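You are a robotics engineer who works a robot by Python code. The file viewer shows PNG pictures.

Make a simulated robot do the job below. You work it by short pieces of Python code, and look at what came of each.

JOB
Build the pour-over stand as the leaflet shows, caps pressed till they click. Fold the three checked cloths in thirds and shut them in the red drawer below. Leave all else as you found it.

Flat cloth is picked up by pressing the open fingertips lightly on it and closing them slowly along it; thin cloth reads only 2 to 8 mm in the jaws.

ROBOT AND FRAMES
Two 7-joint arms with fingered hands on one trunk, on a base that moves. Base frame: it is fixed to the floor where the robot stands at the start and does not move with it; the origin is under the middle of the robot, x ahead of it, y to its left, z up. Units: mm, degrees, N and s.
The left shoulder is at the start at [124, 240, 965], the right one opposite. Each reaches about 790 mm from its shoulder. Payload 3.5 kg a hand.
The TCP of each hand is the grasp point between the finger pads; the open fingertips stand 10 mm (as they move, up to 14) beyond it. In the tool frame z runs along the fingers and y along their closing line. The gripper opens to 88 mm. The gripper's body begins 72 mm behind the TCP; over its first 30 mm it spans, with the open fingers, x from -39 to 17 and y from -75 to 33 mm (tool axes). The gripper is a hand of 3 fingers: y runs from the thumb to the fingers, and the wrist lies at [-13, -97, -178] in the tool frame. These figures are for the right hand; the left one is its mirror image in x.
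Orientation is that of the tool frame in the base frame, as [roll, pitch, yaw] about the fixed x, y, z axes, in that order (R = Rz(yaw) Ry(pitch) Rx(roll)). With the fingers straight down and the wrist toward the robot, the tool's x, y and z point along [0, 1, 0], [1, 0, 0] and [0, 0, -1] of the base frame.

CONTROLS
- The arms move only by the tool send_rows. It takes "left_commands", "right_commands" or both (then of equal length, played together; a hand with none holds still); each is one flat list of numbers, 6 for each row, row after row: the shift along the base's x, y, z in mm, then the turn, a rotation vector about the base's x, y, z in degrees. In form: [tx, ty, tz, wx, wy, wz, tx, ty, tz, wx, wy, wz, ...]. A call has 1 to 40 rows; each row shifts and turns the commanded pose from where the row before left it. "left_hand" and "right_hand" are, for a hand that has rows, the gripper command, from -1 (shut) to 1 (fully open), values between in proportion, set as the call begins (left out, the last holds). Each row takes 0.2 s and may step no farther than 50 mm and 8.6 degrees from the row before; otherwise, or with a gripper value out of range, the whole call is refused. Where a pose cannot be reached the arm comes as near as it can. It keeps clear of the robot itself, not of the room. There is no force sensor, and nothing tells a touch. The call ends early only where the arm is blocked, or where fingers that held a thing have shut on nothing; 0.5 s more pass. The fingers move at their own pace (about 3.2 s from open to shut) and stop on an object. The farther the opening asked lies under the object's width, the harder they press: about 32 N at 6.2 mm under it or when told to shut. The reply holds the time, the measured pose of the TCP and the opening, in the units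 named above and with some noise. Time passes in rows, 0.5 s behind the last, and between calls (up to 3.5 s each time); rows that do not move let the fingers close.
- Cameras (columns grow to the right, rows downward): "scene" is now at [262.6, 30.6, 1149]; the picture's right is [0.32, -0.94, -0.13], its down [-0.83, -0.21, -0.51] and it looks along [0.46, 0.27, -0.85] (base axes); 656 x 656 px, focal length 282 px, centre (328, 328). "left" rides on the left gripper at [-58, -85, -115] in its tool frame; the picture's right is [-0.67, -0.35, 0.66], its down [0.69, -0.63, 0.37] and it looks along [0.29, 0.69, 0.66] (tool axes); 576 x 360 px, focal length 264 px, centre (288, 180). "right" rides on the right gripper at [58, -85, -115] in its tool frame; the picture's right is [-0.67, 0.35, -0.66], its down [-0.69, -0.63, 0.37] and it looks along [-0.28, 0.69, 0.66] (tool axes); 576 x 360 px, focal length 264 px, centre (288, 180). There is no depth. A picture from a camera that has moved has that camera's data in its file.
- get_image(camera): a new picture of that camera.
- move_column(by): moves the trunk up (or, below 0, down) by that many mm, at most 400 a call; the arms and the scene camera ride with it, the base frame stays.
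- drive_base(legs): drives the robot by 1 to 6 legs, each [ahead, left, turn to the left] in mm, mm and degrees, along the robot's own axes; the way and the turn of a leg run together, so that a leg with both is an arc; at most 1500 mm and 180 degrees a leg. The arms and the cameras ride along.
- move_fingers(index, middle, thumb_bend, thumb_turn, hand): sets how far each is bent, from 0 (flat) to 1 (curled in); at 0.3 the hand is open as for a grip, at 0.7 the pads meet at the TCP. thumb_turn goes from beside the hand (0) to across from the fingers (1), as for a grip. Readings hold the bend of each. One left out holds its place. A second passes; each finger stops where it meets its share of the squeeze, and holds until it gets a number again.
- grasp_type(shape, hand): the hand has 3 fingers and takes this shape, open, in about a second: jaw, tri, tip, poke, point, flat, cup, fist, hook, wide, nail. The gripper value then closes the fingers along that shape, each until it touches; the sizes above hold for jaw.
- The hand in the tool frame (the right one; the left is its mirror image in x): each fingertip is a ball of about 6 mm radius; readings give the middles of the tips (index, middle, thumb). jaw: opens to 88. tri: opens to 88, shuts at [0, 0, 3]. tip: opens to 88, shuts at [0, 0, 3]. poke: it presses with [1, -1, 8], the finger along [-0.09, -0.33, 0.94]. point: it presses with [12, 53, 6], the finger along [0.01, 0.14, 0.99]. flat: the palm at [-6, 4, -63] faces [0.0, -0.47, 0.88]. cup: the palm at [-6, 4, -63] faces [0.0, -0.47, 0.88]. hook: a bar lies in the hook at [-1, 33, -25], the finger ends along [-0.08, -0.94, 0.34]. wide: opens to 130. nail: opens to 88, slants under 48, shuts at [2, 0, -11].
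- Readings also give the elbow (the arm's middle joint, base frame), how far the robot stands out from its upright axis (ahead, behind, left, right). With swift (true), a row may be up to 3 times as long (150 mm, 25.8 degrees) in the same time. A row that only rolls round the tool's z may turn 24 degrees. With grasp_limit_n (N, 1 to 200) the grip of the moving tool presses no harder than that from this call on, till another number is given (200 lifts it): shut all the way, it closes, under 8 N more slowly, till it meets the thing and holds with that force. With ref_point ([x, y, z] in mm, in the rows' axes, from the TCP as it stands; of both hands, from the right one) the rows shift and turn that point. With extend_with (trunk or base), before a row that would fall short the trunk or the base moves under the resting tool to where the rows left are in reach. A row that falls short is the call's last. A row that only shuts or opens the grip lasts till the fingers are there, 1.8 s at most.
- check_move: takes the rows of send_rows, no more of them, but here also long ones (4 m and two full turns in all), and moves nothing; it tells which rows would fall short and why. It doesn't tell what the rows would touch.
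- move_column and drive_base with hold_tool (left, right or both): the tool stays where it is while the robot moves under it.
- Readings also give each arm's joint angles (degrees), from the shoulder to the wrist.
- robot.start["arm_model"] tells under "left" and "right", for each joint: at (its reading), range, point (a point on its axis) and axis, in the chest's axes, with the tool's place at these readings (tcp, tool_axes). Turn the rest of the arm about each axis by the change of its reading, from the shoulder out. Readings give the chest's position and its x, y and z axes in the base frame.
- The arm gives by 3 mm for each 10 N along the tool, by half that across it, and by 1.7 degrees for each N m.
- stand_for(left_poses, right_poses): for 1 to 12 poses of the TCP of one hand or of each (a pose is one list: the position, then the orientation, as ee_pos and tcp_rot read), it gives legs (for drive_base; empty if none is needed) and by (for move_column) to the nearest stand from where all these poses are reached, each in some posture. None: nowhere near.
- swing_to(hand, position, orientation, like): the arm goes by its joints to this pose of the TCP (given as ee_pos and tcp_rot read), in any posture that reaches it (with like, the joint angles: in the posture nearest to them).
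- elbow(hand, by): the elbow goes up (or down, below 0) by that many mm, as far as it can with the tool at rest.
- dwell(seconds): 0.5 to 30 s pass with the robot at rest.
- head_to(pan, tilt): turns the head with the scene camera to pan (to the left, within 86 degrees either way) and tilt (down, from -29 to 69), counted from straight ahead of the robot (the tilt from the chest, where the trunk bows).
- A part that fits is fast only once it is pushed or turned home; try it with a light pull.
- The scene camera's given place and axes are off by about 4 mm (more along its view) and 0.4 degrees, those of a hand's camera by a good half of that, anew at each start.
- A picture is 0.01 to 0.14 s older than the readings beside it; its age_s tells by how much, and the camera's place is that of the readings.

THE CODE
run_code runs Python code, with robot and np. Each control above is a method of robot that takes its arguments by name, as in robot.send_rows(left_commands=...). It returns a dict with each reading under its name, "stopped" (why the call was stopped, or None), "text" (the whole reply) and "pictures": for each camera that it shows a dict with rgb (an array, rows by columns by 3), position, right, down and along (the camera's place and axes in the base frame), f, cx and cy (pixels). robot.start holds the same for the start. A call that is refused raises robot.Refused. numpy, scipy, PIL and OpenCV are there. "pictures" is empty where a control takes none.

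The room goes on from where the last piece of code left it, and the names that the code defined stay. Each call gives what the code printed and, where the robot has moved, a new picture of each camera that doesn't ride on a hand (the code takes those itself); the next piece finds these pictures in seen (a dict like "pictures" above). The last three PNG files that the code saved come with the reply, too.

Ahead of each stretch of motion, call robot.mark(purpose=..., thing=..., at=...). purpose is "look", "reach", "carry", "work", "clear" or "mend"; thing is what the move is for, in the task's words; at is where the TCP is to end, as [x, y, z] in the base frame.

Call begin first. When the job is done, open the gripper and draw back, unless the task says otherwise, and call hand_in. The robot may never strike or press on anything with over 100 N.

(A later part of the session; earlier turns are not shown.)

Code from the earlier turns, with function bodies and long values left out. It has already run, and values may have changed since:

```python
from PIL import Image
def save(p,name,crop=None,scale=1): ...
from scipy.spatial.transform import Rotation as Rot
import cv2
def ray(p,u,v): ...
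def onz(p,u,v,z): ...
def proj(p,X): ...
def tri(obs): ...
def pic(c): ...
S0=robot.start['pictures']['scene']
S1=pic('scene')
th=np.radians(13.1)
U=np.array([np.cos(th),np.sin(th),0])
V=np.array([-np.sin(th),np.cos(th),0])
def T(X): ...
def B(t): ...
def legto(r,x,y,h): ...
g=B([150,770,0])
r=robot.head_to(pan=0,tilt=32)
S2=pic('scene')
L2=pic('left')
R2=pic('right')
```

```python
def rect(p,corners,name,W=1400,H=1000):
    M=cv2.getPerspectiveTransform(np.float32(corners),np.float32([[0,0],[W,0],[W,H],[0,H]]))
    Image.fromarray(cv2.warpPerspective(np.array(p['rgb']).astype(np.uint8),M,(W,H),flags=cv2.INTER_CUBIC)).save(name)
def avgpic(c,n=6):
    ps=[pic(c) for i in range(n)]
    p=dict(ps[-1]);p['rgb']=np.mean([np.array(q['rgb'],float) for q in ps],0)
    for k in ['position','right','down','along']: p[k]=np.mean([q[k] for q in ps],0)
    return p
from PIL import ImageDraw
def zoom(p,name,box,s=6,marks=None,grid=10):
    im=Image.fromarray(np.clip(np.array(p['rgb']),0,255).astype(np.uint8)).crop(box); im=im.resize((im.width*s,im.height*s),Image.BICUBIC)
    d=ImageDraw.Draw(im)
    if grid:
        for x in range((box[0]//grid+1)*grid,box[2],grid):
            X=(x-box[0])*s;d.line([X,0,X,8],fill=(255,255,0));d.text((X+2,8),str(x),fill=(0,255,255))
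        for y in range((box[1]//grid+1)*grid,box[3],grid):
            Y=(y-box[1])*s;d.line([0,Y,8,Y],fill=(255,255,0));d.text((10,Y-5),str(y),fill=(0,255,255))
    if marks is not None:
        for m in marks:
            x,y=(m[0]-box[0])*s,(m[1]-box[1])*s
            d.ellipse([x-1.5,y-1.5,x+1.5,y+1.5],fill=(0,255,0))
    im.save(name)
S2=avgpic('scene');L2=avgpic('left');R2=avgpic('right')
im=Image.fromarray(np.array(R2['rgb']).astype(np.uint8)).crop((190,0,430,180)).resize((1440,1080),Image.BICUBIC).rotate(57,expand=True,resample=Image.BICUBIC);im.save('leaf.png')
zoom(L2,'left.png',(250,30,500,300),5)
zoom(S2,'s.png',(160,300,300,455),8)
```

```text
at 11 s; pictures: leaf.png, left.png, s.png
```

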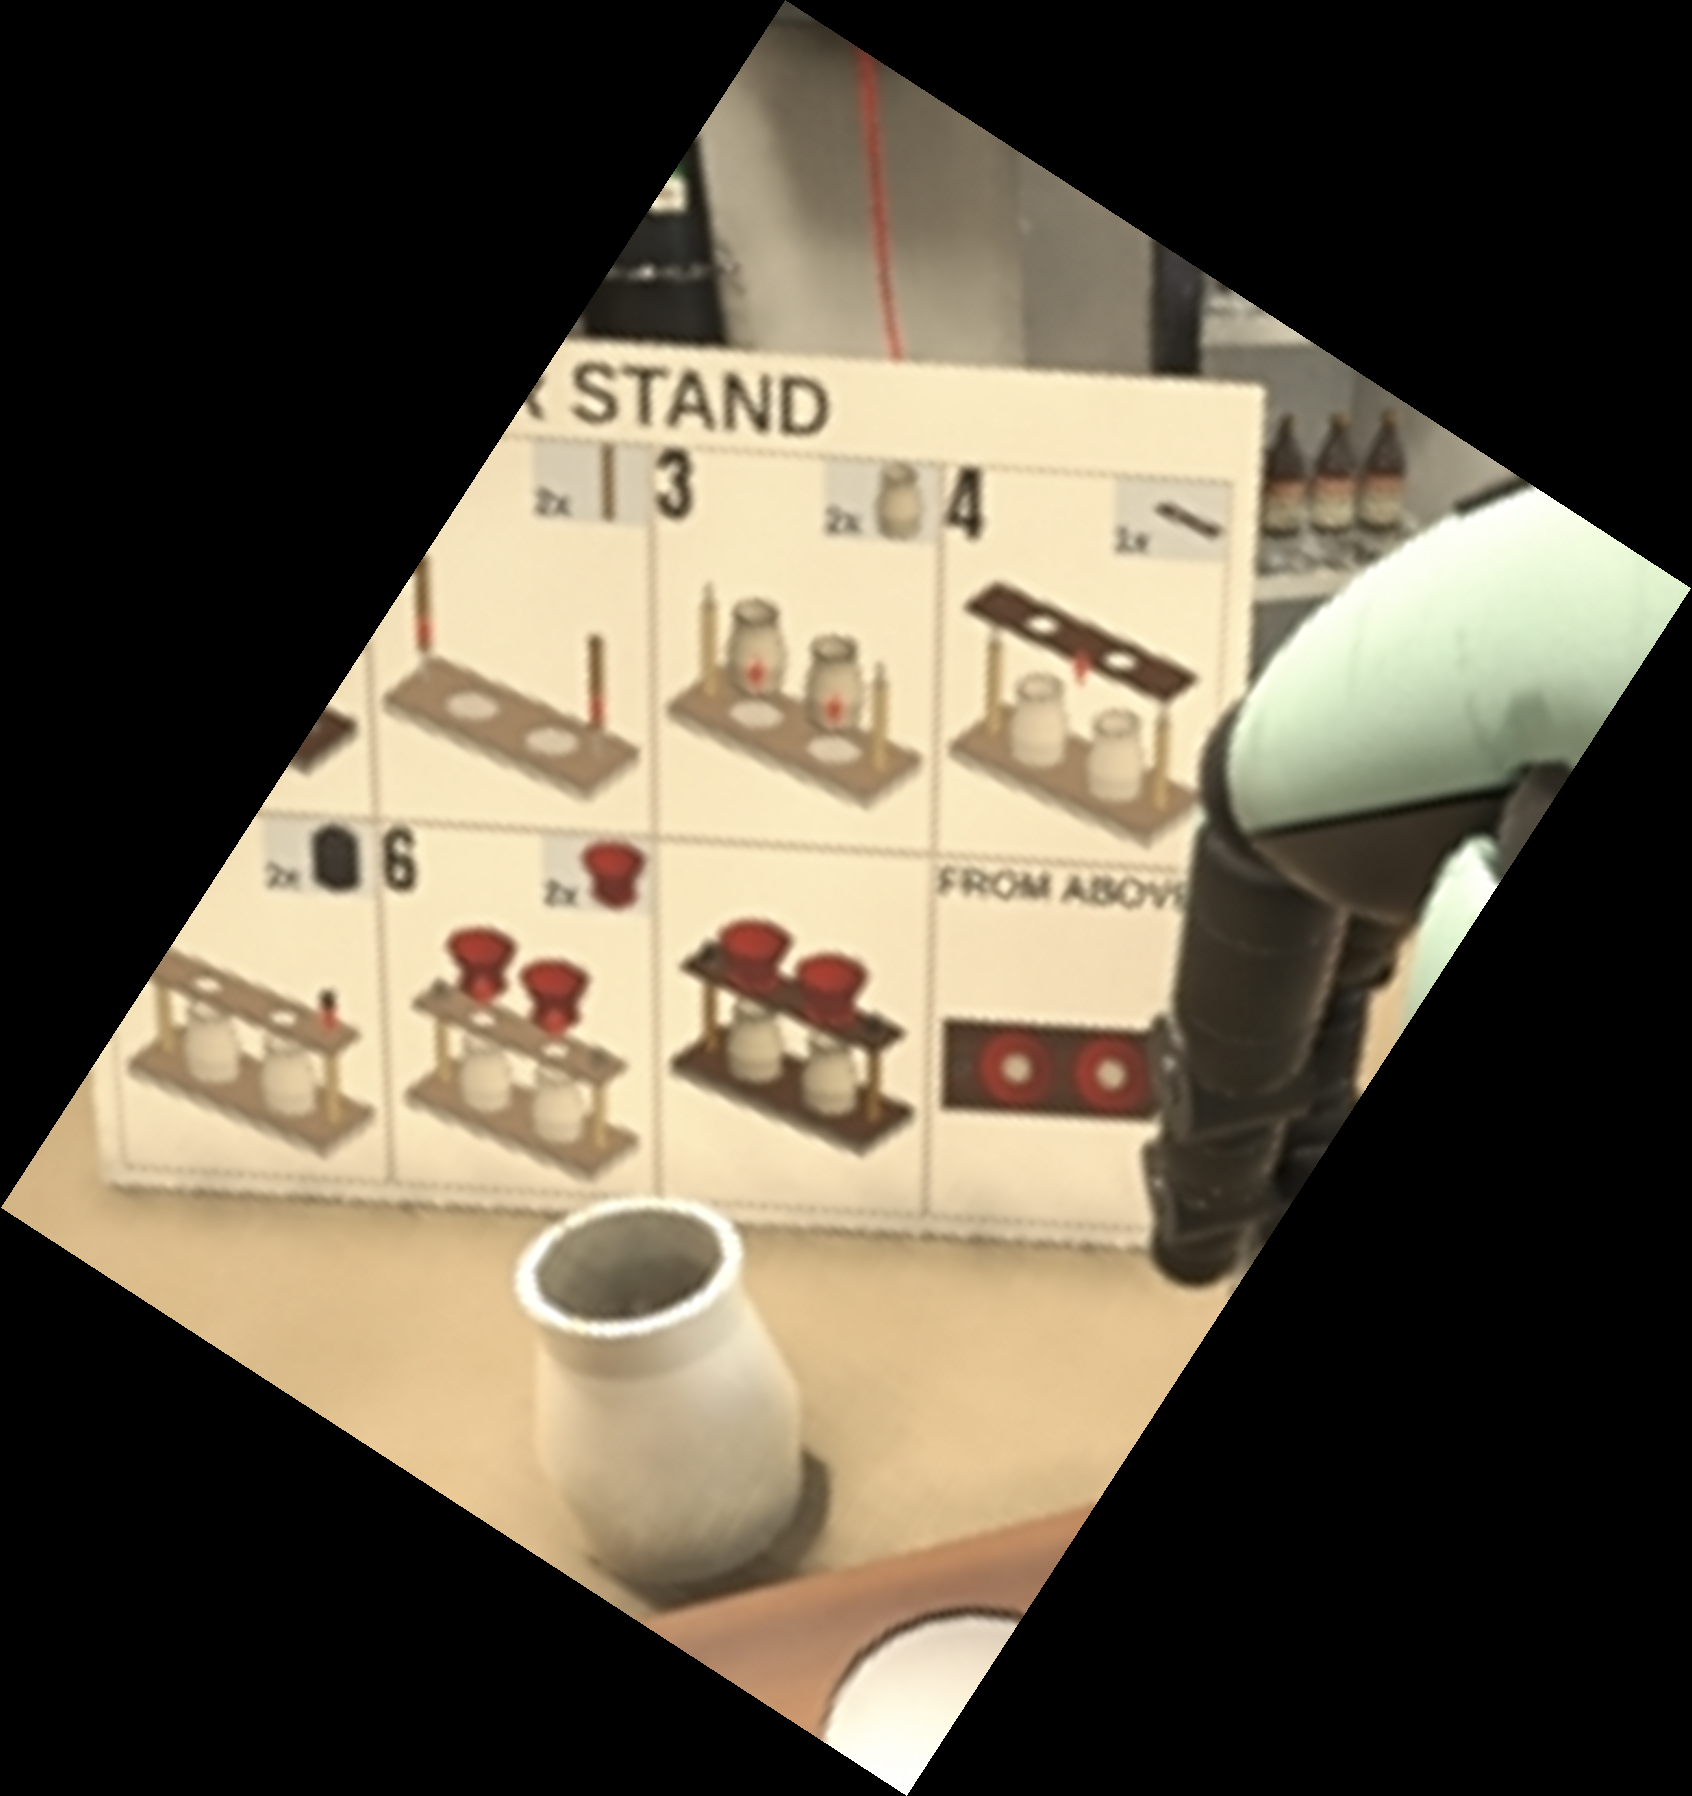

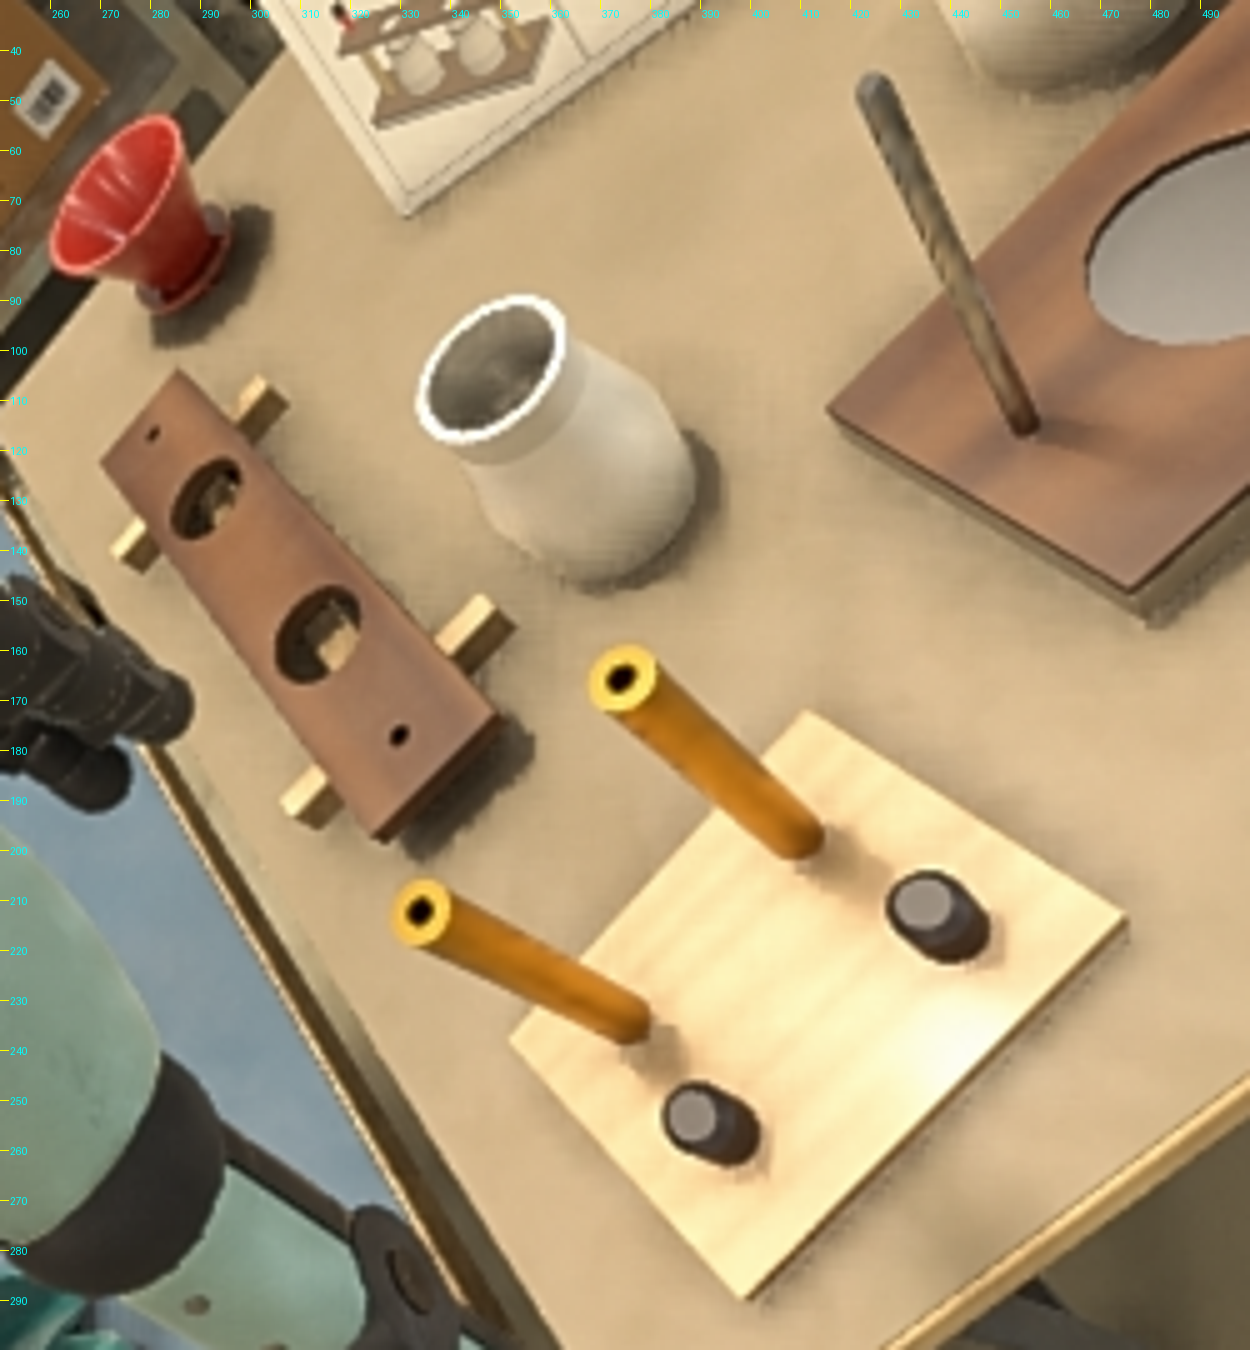

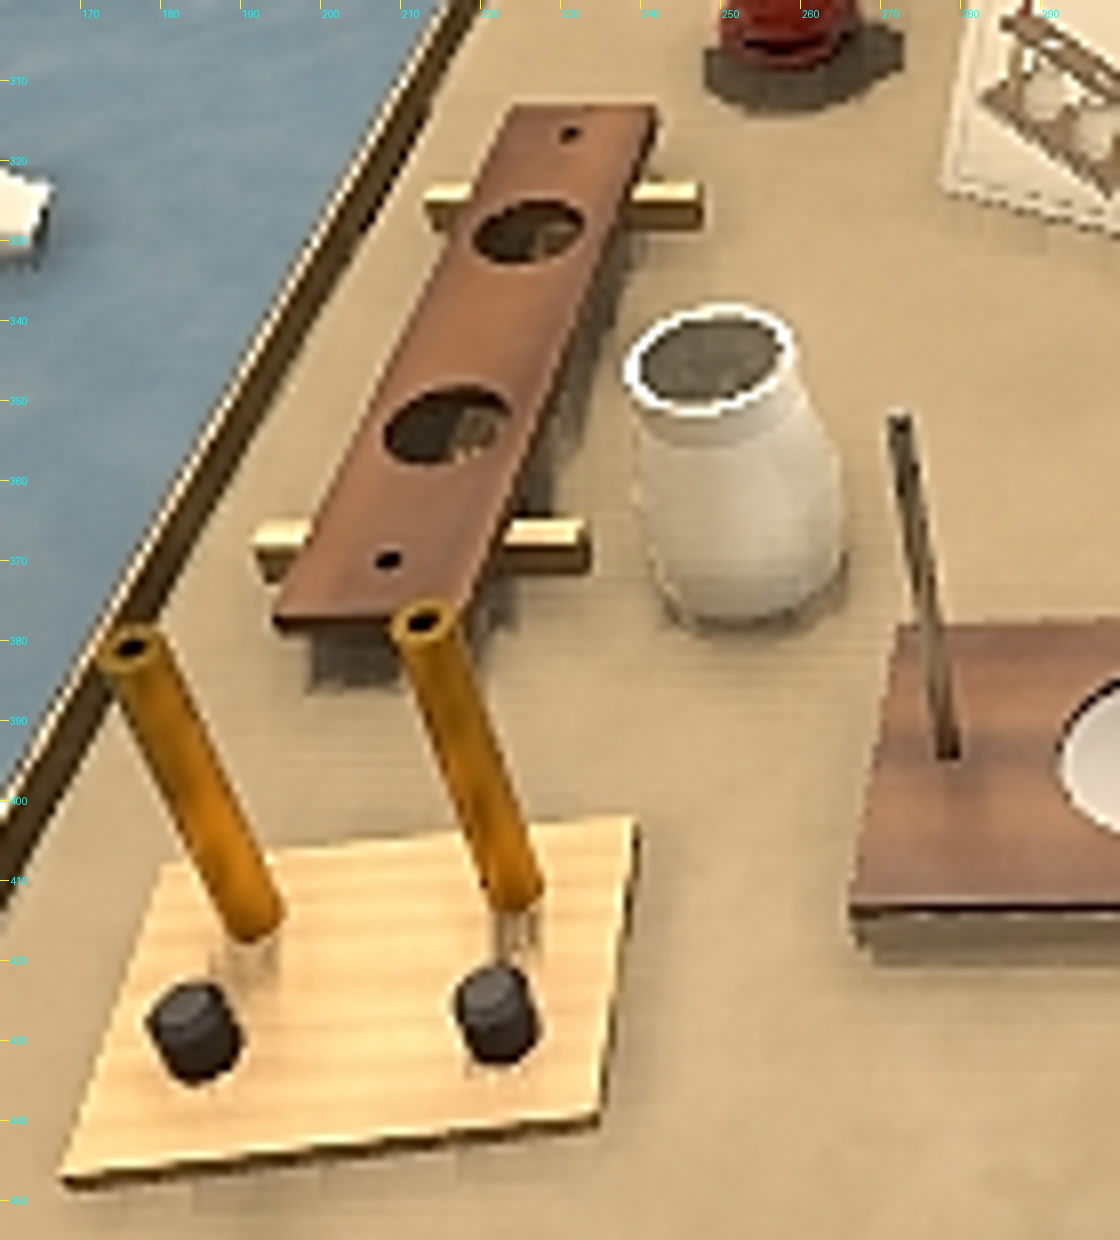

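```python
l=lambda x,y:(L2,250+x/5,30+y/5); s=lambda x,y:(S2,160+x/8,300+y/8)
pts=dict(tubeA=[l(421,912),s(131,648)],tubeB=[l(622,678),s(424,622)],capA=[l(690,1116),s(185,1008)],capB=[l(921,903),s(490,992)],
holeN=[l(400,736),s(388,560)],holeF=[l(153,433),s(570,133)],bNL=[l(378,835),s(273,620)],bFL=[l(101,459),s(513,105)],bFR=[l(178,369),s(655,105)],
jug1=[l(491,368),s(709,358)],rodLtop=[l(873,85),s(901,422)],rodLbot=[l(1024,428),s(949,753),(R2,94.5,85)],baseFL=[l(828,408),s(897,625),(R2,111.5,56.5)],baseNL=[l(1130,588),s(850,905),(R2,33.5,89.5)],
t1=[l(511,1039),s(163,865)],t2=[l(806,709),s(634,818)],t3=[l(1126,917),s(598,1110)],t4=[l(745,1297),s(60,1178)],leafBL=[l(405,214),s(943,187),(R2,203,12)],
bigN=[l(318,634),s(447,425)],bigF=[l(206,498),s(528,232)])
P={}
for k,o in pts.items():
    X,e=tri(o);P[k]=X;print(k,X,T(X),e)
zoom(R2,'right.png',(20,0,340,260),4)
zoom(S2,'s.png',(255,320,455,430),7)
zoom(S2,'s2.png',(230,270,290,320),14)
```

```text
tubeA [ 467.2 1238.3  947.6] [ 735.7 1100.2  947.6] [[0.7, 2.6], [1.0, -1.3]]
tubeB [ 496.3 1167.2  943. ] [ 748.  1024.4  943. ] [[1.2, 2.3], [0.6, -1.3]]
capA [ 429.7 1233.4  833.8] [ 698.1 1103.9  833.8] [[0.2, 3.4], [1.7, -1.6]]
capB [ 453.5 1148.5  833.8] [ 702.  1015.8  833.8] [[1.0, 3.5], [1.4, -1.8]]
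holeN [ 596.5 1264.   847.7] [ 867.5 1095.9  847.7] [[0.7, 1.3], [0.4, -1.0]]
holeF [ 850.2 1324.4  848.6] [1128.2 1097.3  848.6] [[0.5, 0.3], [-0.1, -0.4]]
bNL [ 562.5 1286.   849.3] [ 839.3 1125.1  849.3] [[0.8, 2.0], [0.7, -1.3]]
bFL [ 862.7 1358.3  850.2] [1148.1 1127.4  850.2] [[0.3, 0.2], [-0.1, -0.3]]
bFR [ 885.6 1301.6  843.3] [1157.6 1067.   843.3] [[0.5, 0.3], [-0.1, -0.4]]
jug1 [ 656.4 1159.5  908.5] [902.1 980.6 908.5] [[0.8, 0.9], [0.0, -0.7]]
rodLtop [ 570.6 1047.8  976.3] [793.2 891.2 976.3] [[1.8, 2.1], [0.1, -1.4]]
rodLbot [ 577.  1049.1  822. ] [799.8 891.  822. ] [[-0.2, 1.7], [1.2, -1.8], [-2.6, 0.6]]
baseFL [ 626.5 1085.8  823.7] [856.3 915.6 823.7] [[0.1, 1.6], [1.2, -1.5], [-2.2, -0.1]]
baseNL [ 513.1 1058.9  821.7] [739.8 915.  821.7] [[-0.8, 2.0], [1.5, -1.9], [-3.6, 1.0]]
t1 [ 481.6 1280.3  822.2] [ 759.3 1137.8  822.2] [[0.4, 3.0], [1.5, -1.6]]
t2 [ 533.7 1145.4  816.2] [779.5 994.6 816.2] [[1.2, 2.7], [0.8, -1.7]]
t3 [ 434.7 1109.8  811.8] [674.9 982.4 811.8] [[0.8, 2.8], [1.1, -1.4]]
t4 [ 384.6 1249.1  812.1] [ 657.7 1129.5  812.1] [[-0.2, 4.2], [2.4, -1.7]]
leafBL [ 899.2 1169.7  809.2] [1140.9  935.5  809.2] [[0.6, 0.7], [0.4, -1.0], [-0.8, -0.2]]
bigN [ 663.8 1279.2  848.8] [ 936.4 1095.5  848.8] [[0.7, 0.9], [0.1, -0.8]]
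bigF [ 778.9 1306.9  849.8] [1054.8 1096.4  849.8] [[0.6, 0.5], [-0.1, -0.6]]
at 11 s; pictures: right.png, s.png, s2.png
```

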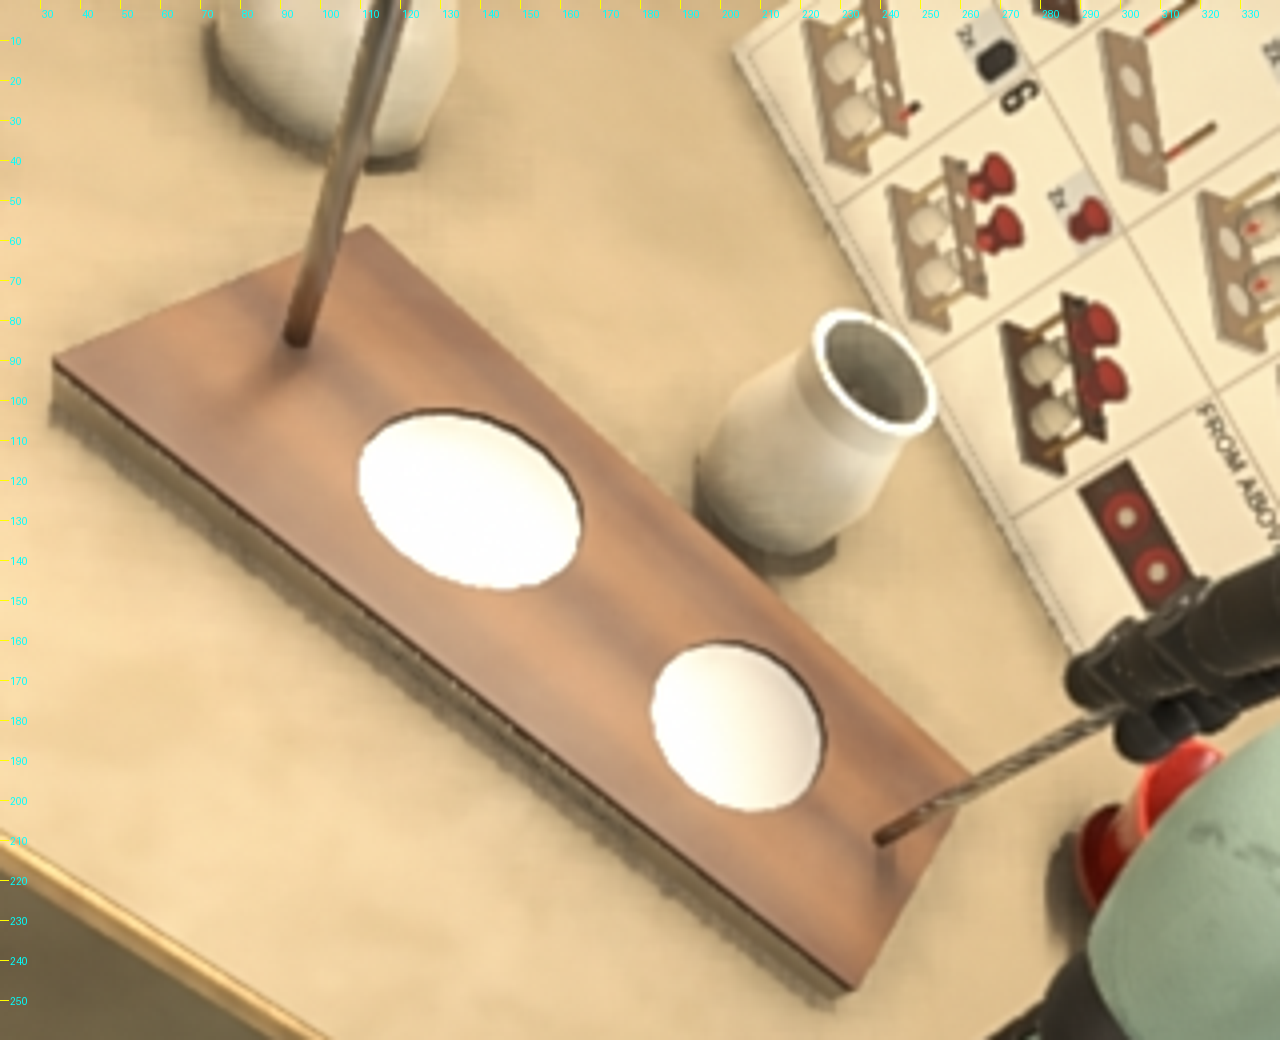

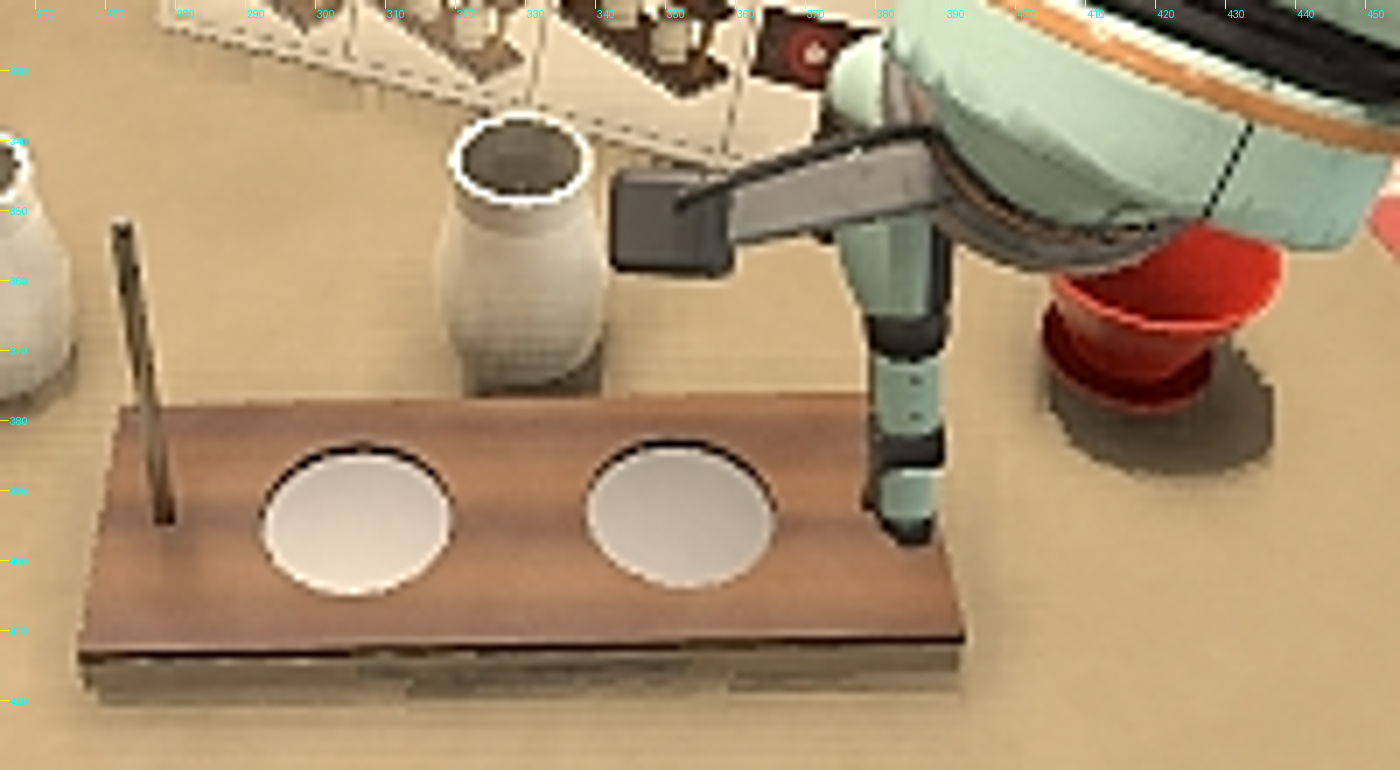

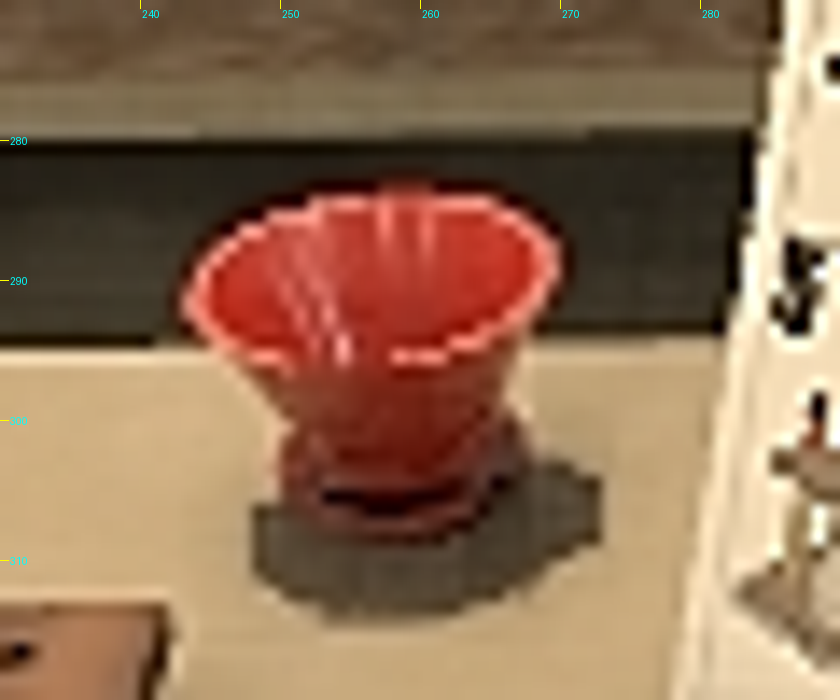

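```python
import time
from scipy.optimize import least_squares
AM=robot.start['arm_model']
def fk(side,q):
    m=AM[side];R=np.eye(3);t=np.zeros(3);pts=[]
    for i in range(7):
        p=np.array(m['point'][i]);a=np.array(m['axis'][i]);a=a/np.linalg.norm(a)
        pts.append(R@p+t)
        Ri=Rot.from_rotvec(a*np.radians(q[i]-m['at'][i])).as_matrix()
        t=t+R@(p-Ri@p);R=R@Ri
    return R@np.array(m['tcp'])+t,R@np.array(m['tool_axes']).T,np.array(pts)
def state():
    return robot.get_image(camera='left')
r=state();print(r.keys())
r=robot.check_move(left_commands=[0,0,0,0,0,0]);print(r['text'])
def Rdown(psi,tilt=0,roll=0):
    # psi: heading of tool y in base; tilt>0: fingers point forward
    R0=np.array([[0,1,0],[1,0,0],[0,0,-1]],float).T
    return Rot.from_euler('z',psi,degrees=True).as_matrix()@Rot.from_euler('y',-tilt,degrees=True).as_matrix()@Rot.from_euler('x',roll,degrees=True).as_matrix()@R0
def rpy(R): return Rot.from_matrix(R).as_euler('xyz',degrees=True)
def pose(t,psi,tilt=0): return [float(x) for x in list(B(t))+list(rpy(Rdown(13.1+psi,tilt)))]
LP=[pose([736,1100,930],0),pose([798,891,1110],0),pose([798,891,940],0),pose([902,981,895],0),pose([996,1096,840],-90),pose([798,761,1000],0),pose([698,1104,825],0)]
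RP=[pose([748,1024,930],45),pose([798,631,1110],0),pose([905,765,895],0),pose([887,495,870],0),pose([702,1016,825],45),pose([798,700,1050],0)]
print(robot.stand_for(left_poses=LP,right_poses=RP)['text'])
print(robot.stand_for(left_poses=[pose([1270,1025,870],0)])['text'])
print(robot.stand_for(left_poses=[pose([1270,1025,870],0,30)])['text'])
```

```text
dict_keys(['stopped', 'text', 'taken', 'pictures'])
every row is in reach
left fingertips at the last pose, as now bent (base frame): [[425.0, 1195.0, 1107.0], [423.0, 1209.0, 1106.0], [327.0, 1180.0, 1108.0]]
legs: None
by: None
legs: [[300.0, 150.0, 0.0], [0.0, 0.0, -60.0]]
by: -100.0
legs: [[300.0, 75.0, 0.0], [0.0, 0.0, -30.0]]
by: -100.0
at 11 s; pictures: scene
```

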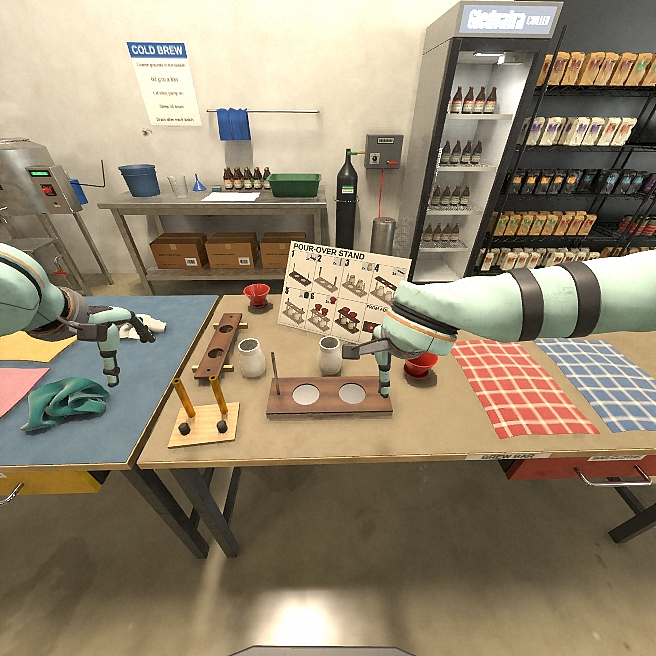

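```python
last=robot.dwell(seconds=0.5) if False else None
def chest_for(u,v,h,z=1200,bow=5.1,fwd=0):
    Rz=Rot.from_euler('z',13.1+h,degrees=True).as_matrix()
    return B([u,v,0])+Rz@np.array([fwd,0,z]),Rz@Rot.from_euler('y',bow,degrees=True).as_matrix()
def ik(side,pos,R,chest,q0,w=0.02):
    cp,cR=chest;p=cR.T@(np.array(pos)-cp);Rt=cR.T@R
    rg=np.array(AM[side]['range']);q0=np.clip(q0,rg[:,0]+1.01,rg[:,1]-1.01)
    def f(q):
        a,b,_=fk(side,q)
        return np.r_[a-p,Rot.from_matrix(b@Rt.T).as_rotvec()*200,w*(q-q0)]
    s=least_squares(f,q0,bounds=(rg[:,0]+1,rg[:,1]-1),max_nfev=60)
    e=f(s.x);_,_,pts=fk(side,s.x)
    return s.x,np.linalg.norm(e[:6]),(cR@pts.T).T+cp
QL=np.array([-18.0, 142.5, 16.7, 116.6, 106.7, -34.5, 62.4]);QR=np.array([107.0, 56.5, -91.4, 118.1, -138.8, 84.6, -112.7])
ch=(np.array([-18.8, 793.6, 1200.0]),np.array([[0.9758, 0.1999, -0.0885], [-0.2007, 0.9796, -0.0006], [0.0866, 0.0183, 0.9961]]).T)
for sd,q in [('left',QL),('right',QR)]:
    a,b,pts=fk(sd,q);print(ch[1]@a+ch[0],rpy(ch[1]@b));print(np.array([T(ch[1]@p+ch[0]) for p in pts]))
for stand in [(350,830,0),(400,830,0)]:
    c=chest_for(*stand);print(stand)
    for sd,PP,q0 in [('left',LP,QL),('right',RP,QR)]:
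        for p in PP:
            q,e,pts=ik(sd,p[:3],Rot.from_euler('xyz',p[3:],degrees=True).as_matrix(),c,q0)
            print(sd,T(p[:3]),round(e,1),q,'elbow',T(pts[3]))
for sd,PP in [('left',LP),('right',RP)]:
    for p in PP: print(sd,T(p[:3]),robot.stand_for(**{sd+'_poses':[p]})['text'].replace('\n',' '))
```

```text
[ 373.  1189.3 1109.9] [179.9  -0.2 101.5]
[[ 201.5  948.4 1197. ]
 [ 197.2 1015.6 1198.4]
 [ 220.5 1070.7 1266. ]
 [ 302.9 1194.7 1418.1]
 [ 390.6 1170.  1387.7]
 [ 535.9 1088.6 1287.5]
 [ 569.1 1087.8 1243.7]]
[ 469.7  800.  1070.4] [179.9  -0.2 101.6]
[[ 192.4  602.5 1196.9]
 [ 211.8  542.2 1219.7]
 [ 280.1  491.7 1250.4]
 [ 457.8  396.3 1318.4]
 [ 503.4  478.8 1300.6]
 [ 541.3  662.  1248.1]
 [ 574.4  661.3 1204.1]]
(350, 830, 0)
left [ 736. 1100.  930.] 0.0 [-65.  139.4  40.7 131.7  41.1 -50.9 125.2] elbow [ 547.3 1283.8 1319.7]
left [ 798.  891. 1110.] 62.0 [-65.  146.   86.6 123.5  90.9 -68.8 106.6] elbow [ 572.2 1247.1 1340.8]
left [798. 891. 940.] 117.9 [-65.  146.   60.  128.8  55.9 -44.6 119.5] elbow [ 573.9 1253.1 1329.1]
left [902. 981. 895.] 131.5 [-65.  146.   49.3 113.9  47.5 -30.  112.1] elbow [ 573.2 1256.5 1325. ]
left [ 996. 1096.  840.] 207.5 [-65.  146.   37.9  93.2  -0.3  24.4  53.6] elbow [ 571.6 1260.4 1321.1]
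left [ 798.  761. 1000.] 186.3 [-65.  146.   73.6 130.7  65.  -45.  117.4] elbow [ 573.6 1249.6 1334.9]
left [ 698. 1104.  825.] 57.3 [-65.  146.   20.6 131.  163.   42.6 -47.8] elbow [ 567.7 1266.8 1316.8]
right [ 748. 1024.  930.] 0.0 [  97.2    8.6  -92.5   87.9 -143.7   61.4 -124.7] elbow [ 698.3  676.  1204.2]
right [ 798.  631. 1110.] 0.0 [ 108.5   80.5  -90.3  129.4 -131.    80.9 -124.7] elbow [ 569.1  366.8 1330.8]
right [905. 765. 895.] 0.0 [  87.5   37.3  -96.7   90.8 -152.3   69.4 -107.3] elbow [ 698.7  516.7 1195.6]
right [887. 495. 870.] 0.0 [  75.5   73.1  -99.4   97.3 -145.3   38.5 -116.6] elbow [ 592.   354.7 1212.1]
right [ 702. 1016.  825.] 0.0 [  85.2    2.6 -100.6   86.6 -161.1   61.5 -113.8] elbow [ 683.6  684.4 1130.4]
right [ 798.  700. 1050.] 0.0 [ 104.5   64.2  -93.3  128.3 -143.4   84.1 -109.4] elbow [ 634.9  420.5 1311.5]
(400, 830, 0)
left [ 736. 1100.  930.] 0.0 [-64.5 134.7  37.3 141.7  36.5 -58.5 130.8] elbow [ 577.5 1300.  1316.9]
left [ 798.  891. 1110.] 50.4 [-64.7 146.   90.  130.5  94.6 -76.5 114.7] elbow [ 621.3 1246.3 1343.3]
left [798. 891. 940.] 105.4 [-65.  146.   60.2 135.1  55.9 -50.  125.1] elbow [ 623.9 1253.1 1329.2]
left [902. 981. 895.] 107.8 [-65.  146.   48.7 119.2  46.1 -34.4 117. ] elbow [ 623.1 1256.7 1324.7]
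left [ 996. 1096.  840.] 174.8 [-65.  146.   36.3  95.7  -0.3  25.4  52.8] elbow [ 621.3 1261.  1320.6]
left [ 798.  761. 1000.] 175.3 [-65.  146.   75.1 135.9  66.5 -49.  121.6] elbow [ 623.5 1249.2 1335.6]
left [ 698. 1104.  825.] 53.7 [-65.  146.   17.4 137.5 160.6  49.1 -49.9] elbow [ 616.8 1268.  1316.2]
right [ 748. 1024.  930.] 0.0 [  98.7    7.4  -93.3   96.4 -150.    67.9 -116.8] elbow [ 746.1  684.1 1209.6]
right [ 798.  631. 1110.] 0.0 [ 110.3   85.2  -89.6  140.1 -132.2   84.6 -120.3] elbow [ 597.2  354.6 1334.7]
right [905. 765. 895.] 0.0 [  88.    40.1  -98.5  103.2 -159.    76.4 -100.7] elbow [ 745.1  503.6 1202.1]
right [887. 495. 870.] 0.0 [  73.9   79.5 -100.5  109.2 -156.3   42.1 -108.4] elbow [ 614.4  335.8 1221.6]
right [ 702. 1016.  825.] 0.0 [  93.4   -1.8 -108.    93.5 -163.    63.9  -98.1] elbow [ 729.2  715.8 1162.3]
right [ 798.  700. 1050.] 0.0 [ 106.    65.9  -93.5  138.8 -146.5   89.8 -103.7] elbow [ 678.   415.7 1318.5]
left [ 736. 1100.  930.] legs: [] by: 0.0
left [ 798.  891. 1110.] legs: [[75.0, 0.0, 0.0]] by: 0.0
left [798. 891. 940.] legs: [[75.0, 0.0, 0.0]] by: 0.0
left [902. 981. 895.] legs: [[150.0, 0.0, 0.0]] by: 0.0
left [ 996. 1096.  840.] legs: [[300.0, 0.0, 0.0]] by: -200.0
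left [ 798.  761. 1000.] legs: [[75.0, -75.0, 0.0]] by: 0.0
left [ 698. 1104.  825.] legs: [] by: 0.0
right [ 748. 1024.  930.] legs: [[150.0, 150.0, 0.0]] by: 0.0
right [ 798.  631. 1110.] legs: [[75.0, 0.0, 0.0]] by: 0.0
right [905. 765. 895.] legs: [[150.0, 0.0, 0.0]] by: -100.0
right [887. 495. 870.] legs: [[75.0, 0.0, 0.0]] by: -100.0
right [ 702. 1016.  825.] legs: [[75.0, 75.0, 0.0]] by: -100.0
right [ 798.  700. 1050.] legs: [[75.0, 0.0, 0.0]] by: 0.0
at 11 s; pictures: scene
```

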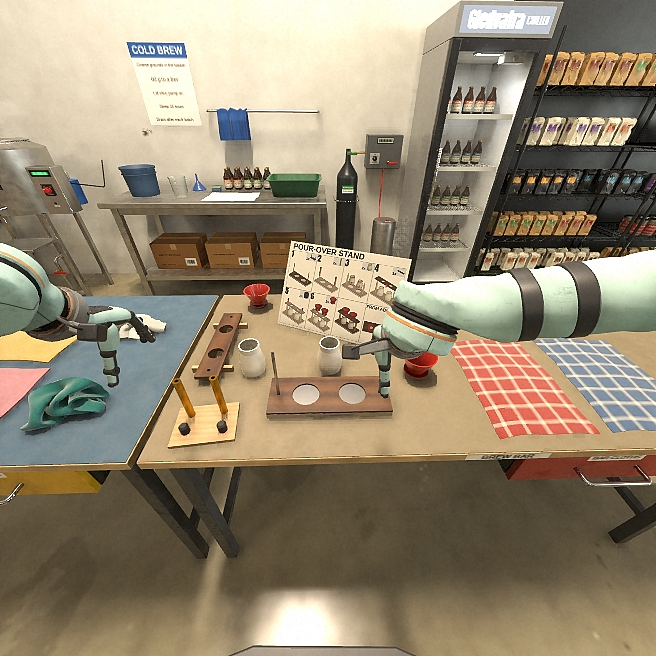

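```python
rng=np.random.default_rng(0)
def margin(side,q):
    rg=np.array(AM[side]['range']);return np.min(np.minimum(q-rg[:,0],rg[:,1]-q))
def sols(side,pos,R,chest,n=40):
    rg=np.array(AM[side]['range']);out=[]
    for i in range(n):
        q,e,pts=ik(side,pos,R,chest,rng.uniform(rg[:,0],rg[:,1]),w=0.002)
        if e<1: out.append((q,pts))
    return out
c=chest_for(350,830,0)
for q,pts in sorted(sols('left',B([736,1100,980]),Rdown(13),c,50),key=lambda a:a[1][3][2]): print(q,round(margin('left',q)),T(pts[3]))
print()
for q,pts in sorted(sols('left',B([798,891,1110]),Rdown(13),c,40),key=lambda a:a[1][3][2]): print(q,round(margin('left',q)),T(pts[3]))
```

```text
[  17.7   10.3   11.9  140.2   81.4 -157.7   72. ] 4 [ 485.8 1122.9  915. ]
[ 16.1  19.8   7.7 140.1 138.6 149.8 132.3] 4 [ 479.3 1169.6  925.9]
[ 15.3  28.    4.2 140.  150.3 142.3 146.8] 4 [ 475.2 1207.6  941.7]
[ 29.7 -20.2  31.1 140.9  98.2 156.4  78. ] 3 [518.6 966.1 942.2]
[ 31.  -22.   32.9 141.   98.1 154.8  77.1] 1 [521.2 956.9 947.3]
[  15.    34.8    1.4  140.    81.2 -135.8   80. ] 4 [ 472.7 1237.1  959.2]
[  15.3   46.7   -3.9  140.    79.9 -124.2   83.1] 4 [ 471.  1282.7  998.3]
[  15.6   50.1   -5.4  140.    79.4 -120.9   84. ] 4 [ 471.1 1293.9 1011. ]
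[ 37.2  86.3 -40.7 141.3  70.2 -83.   96.2] 3 [ 490.1 1356.3 1190.9]
[ 37.6  86.5 -41.3 141.4  70.1 -82.8  96.3] 3 [ 490.4 1356.3 1192.2]
[  44.7   89.2  -50.   141.7 -156.6   79.2 -126.9] 2 [ 494.3 1355.1 1211.5]
[  46.3   89.7  -51.8  141.8 -156.4   78.5 -126.1] 2 [ 495.  1354.8 1215. ]
[ 47.8  90.1 -53.6 141.8  67.7 -77.9  98.7] 2 [ 495.7 1354.4 1218.3]
[ 68.   93.2 -77.2 142.4  63.3 -71.5 102.4] 2 [ 504.3 1347.9 1253.5]
[  76.9   93.5  -87.5  142.5 -156.7   69.2 -114.1] 2 [ 507.8 1344.4 1266.1]
[ 82.2  93.5 -93.6 142.5  60.3 -68.  104.9] 2 [ 509.9 1342.1 1273.3]
[ 109.5   90.3 -125.4  141.9   53.3  -60.6  111.5] 2 [ 523.8 1324.3 1314.5]
[ 109.9   90.2 -125.9  141.9 -159.4   60.5 -100.9] 2 [ 524.1 1323.9 1315.3]
[ 119.3   87.  -137.2  141.4 -160.8   57.   -94.7] 3 [ 531.8 1312.2 1334.8]
[ 122.7   85.3 -141.5  141.3   47.9  -55.5  117.8] 3 [ 535.5 1306.2 1343.5]
[-46.7 137.   31.8 135.6  52.7 -47.4 117. ] 8 [ 520.2 1282.1 1357.3]
[ -46.1  137.4   31.1  135.7 -152.2   47.   -87.1] 8 [ 520.8 1280.6 1358.9]
[-40.7 142.4  24.  136.   47.6 -42.7 123.7] 5 [ 527.5 1260.5 1377.6]
[ -38.   146.    20.1  136.2 -157.    40.   -72. ] 1 [ 532.1 1245.5 1389.1]
[ -38.   146.    20.1  136.2 -157.    40.   -72. ] 1 [ 532.1 1245.5 1389.1]
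[-38.  146.   20.2 136.2  43.6 -40.  128.7] 1 [ 532.1 1245.5 1389.1]
[-38.  146.   20.2 136.2  43.6 -40.  128.7] 1 [ 532.1 1245.5 1389.1]

[  73.6   35.   -40.6  119.6  163.   153.9 -171. ] 1 [ 688.2 1154.6 1148.1]
[  73.6   35.   -40.6  119.6  163.   153.9 -171. ] 1 [ 688.2 1154.6 1148.1]
[  82.    43.1  -51.1  119.9  106.4 -133.5  131. ] 24 [ 687.  1177.3 1200.6]
[  92.2   49.3  -63.6  120.3  103.  -116.8  126.8] 24 [ 679.4 1188.6 1255.4]
[  93.7   49.9  -65.3  120.3 -153.4  114.8 -129.7] 11 [ 678.1 1189.2 1262.4]
[  94.8   50.4  -66.7  120.3  102.4 -113.3  126.1] 24 [ 676.9 1189.5 1267.9]
[  99.2   51.8  -71.8  120.4  101.6 -107.7  125. ] 24 [ 672.3 1189.8 1287.8]
[  99.2   51.8  -71.9  120.4  101.6 -107.6  125. ] 24 [ 672.3 1189.8 1287.9]
[ 125.7   52.9 -102.9  120.5 -125.3   77.5 -103.5] 23 [ 634.5 1163.  1392.7]
[ 126.1   52.8 -103.3  120.5 -125.1   77.1 -103.3] 23 [ 633.9 1162.3 1394. ]
[ 138.2   48.8 -117.7  120.2   97.7  -62.6  118. ] 24 [ 609.5 1132.2 1436.2]
[ 143.4   45.9 -124.   120.1 -111.8   55.6  -92.6] 23 [ 596.9 1114.3 1453.4]
[ 151.7   39.3 -134.3  119.7 -103.9   42.9  -87.6] 13 [ 572.8 1076.8 1478.1]
[ 160.6   28.5 -146.   119.2  102.   -25.7  109.2] 1 [ 539.8 1018.4 1496.2]
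[ 160.6   28.5 -146.   119.2  102.   -25.7  109.2] 1 [ 539.8 1018.4 1496.2]
[ 160.6   28.5 -146.   119.2  -91.1   25.7  -83.8] 1 [ 539.8 1018.4 1496.2]
at 11 s; pictures: none, as the robot has not moved
```

```python
RD={}
def upd(r):
    for k,v in r.items():
        if k not in('text','pictures'): RD[k]=v
    if r.get('stopped'): print('STOPPED:',r['stopped'])
    return r
def cur(side): return np.array(RD[side+'_ee_pos'],float),Rot.from_euler('xyz',RD[side+'_tcp_rot'],degrees=True).as_matrix()
def show():
    for sd in['left','right']:
        p,R=cur(sd);print(sd,'T',T(p),'rpy',np.array(RD[sd+'_tcp_rot']),'grip',RD[sd+'_grip_width'],'q',np.array(RD[sd+'_joint angles']).round(0),'elbow',T(RD[sd+'_elbow']).round(0))
    print('t',RD['clock'],'base',T(list(RD['robot x, y, heading'][:2])+[0])[:2],RD['robot x, y, heading'][2],'chest',RD['chest position'])
def samples(p0,R0,wps,smooth=True):
    # wps: (pos,R,v[,w]) ; or ('wait',n)
    Ps=[p0];Rs=[R0]
    for w in wps:
        if isinstance(w[0],str):
            Ps+=[Ps[-1]]*w[1];Rs+=[Rs[-1]]*w[1];continue
        p=np.array(w[0],float) if w[0] is not None else Ps[-1];R=w[1] if w[1] is not None else Rs[-1];v=w[2];wm=w[3] if len(w)>3 else 8.0
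        a,Ra=Ps[-1],Rs[-1];rv=Rot.from_matrix(R@Ra.T).as_rotvec()
        n=max(1,int(np.ceil(max(np.linalg.norm(p-a)/v,np.degrees(np.linalg.norm(rv))/wm)-1e-6)))
        for i in range(1,n+1):
            Ps.append(a+(p-a)*i/n);Rs.append(Rot.from_rotvec(rv*i/n).as_matrix()@Ra)
    if smooth and len(Ps)>3:
        Pp=[Ps[0]]*2+Ps+[Ps[-1]]*2;Rp=[Rs[0]]*2+Rs+[Rs[-1]]*2
        Ps=[.25*Pp[i]+.5*Pp[i+1]+.25*Pp[i+2] for i in range(len(Pp)-2)]
        Rs=[Rot.from_matrix(np.array(Rp[i:i+3])).mean(weights=[.25,.5,.25]).as_matrix() for i in range(len(Rp)-2)]
    return Ps,Rs
def torows(Ps,Rs):
    return [list(Ps[i+1]-Ps[i])+list(np.degrees(Rot.from_matrix(Rs[i+1]@Rs[i].T).as_rotvec())) for i in range(len(Ps)-1)]
def mkrows(left,right,smooth=True):
    rows={}
    for sd,w in(('left',left),('right',right)):
        if w is not None: rows[sd]=torows(*samples(*cur(sd),w,smooth))
    n=max(len(v) for v in rows.values())
    for sd in rows: rows[sd]+=[[0]*6]*(n-len(rows[sd]))
    return rows,n
def chk(left=None,right=None):
    rows,n=mkrows(left,right,False)
    t=robot.check_move(**{sd+'_commands':[float(x) for r in v for x in r] for sd,v in rows.items()})['text'];print(n,t);return t
def go(left=None,right=None,lh=None,rh=None,smooth=True,quiet=False,**kw):
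    rows,n=mkrows(left,right,smooth)
    for i in range(0,n,40):
        a={sd+'_commands':[float(x) for r in v[i:i+40] for x in r] for sd,v in rows.items()}
        if lh is not None:a['left_hand']=float(lh)
        if rh is not None:a['right_hand']=float(rh)
        r=upd(robot.send_rows(**a,**kw))
        if r['stopped']: print(r['text']);break
    if not quiet: show()
    return r
def gv(w): return 2*w/88-1
def RT(psi=0,tilt=0,roll=0): return Rdown(13.1+psi,tilt,roll)
def mark(p,t,at): robot.mark(purpose=p,thing=t,at=[float(x) for x in at])
RD['robot x, y, heading']=[-14.7, 791.4, 11.8]
mark("reach","brass tube",B([790,1140,1107]))
g=B([320,830,0])
r=upd(robot.drive_base(legs=[legto(RD,g[0],g[1],13.1)]))
show();print(r['text'])
S3=avgpic('scene',4);L3=avgpic('left',4);R3=avgpic('right',4)
zoom(L3,'left.png',(0,0,576,360),2,grid=50);zoom(R3,'right.png',(0,0,576,360),2,grid=50)
```

```text
left T [ 786.6 1141.1 1107.2] rpy [-179.9   -0.1  102.8] grip 87.6 q [-18. 142.  17. 117. 107. -35.  62.] elbow [ 450. 1254. 1419.]
right T [ 801.9  740.1 1068.2] rpy [-179.9   -0.1  103. ] grip 87.6 q [ 107.   57.  -91.  118. -139.   85. -113.] elbow [ 624.  458. 1319.]
t 12.8 base [318.  830.8] 13.0 chest [121.8, 882.9, 1199.9]
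clock: 12.8
left_ee_pos: [507.5, 1289.7, 1107.2]
left_tcp_rot: [-179.9, -0.1, 102.8]
left_grip_width: 87.6
left_shape: jaw
left_bend: [0.3, 0.3, 0.3, 0.97]
left_fingertips: [[-4.3, 49.4, 2.1], [8.6, 49.4, 3.0], [-0.3, -50.3, 1.3]]
left_joint angles: [-17.8, 142.4, 16.7, 116.7, 106.6, -34.6, 62.4]
left_elbow: [154.0, 1323.0, 1419.0]
right_ee_pos: [613.3, 902.6, 1068.2]
right_tcp_rot: [-179.9, -0.1, 103.0]
right_grip_width: 87.6
right_shape: jaw
right_bend: [0.3, 0.3, 0.3, 0.97]
right_fingertips: [[5.5, 48.8, 1.5], [-8.9, 50.8, 2.7], [0.5, -49.1, 0.8]]
right_joint angles: [107.1, 56.6, -91.4, 118.2, -138.8, 84.7, -112.7]
right_elbow: [504.0, 588.0, 1318.9]
trunk travel left (down, up): [-276.0, 179.0]
robot x, y, heading: [121.4, 881.3, 13.0]
stands out: [550.0, 260.0, 500.0, 440.0]
chest position: [121.8, 882.9, 1199.9]
chest axes: [[0.9705, 0.2237, -0.0896], [-0.2247, 0.9744, -0.001], [0.0871, 0.0211, 0.996]]
head pan, tilt: [0.0, 32.0]
at 13 s; pictures: scene, left.png, right.png
```

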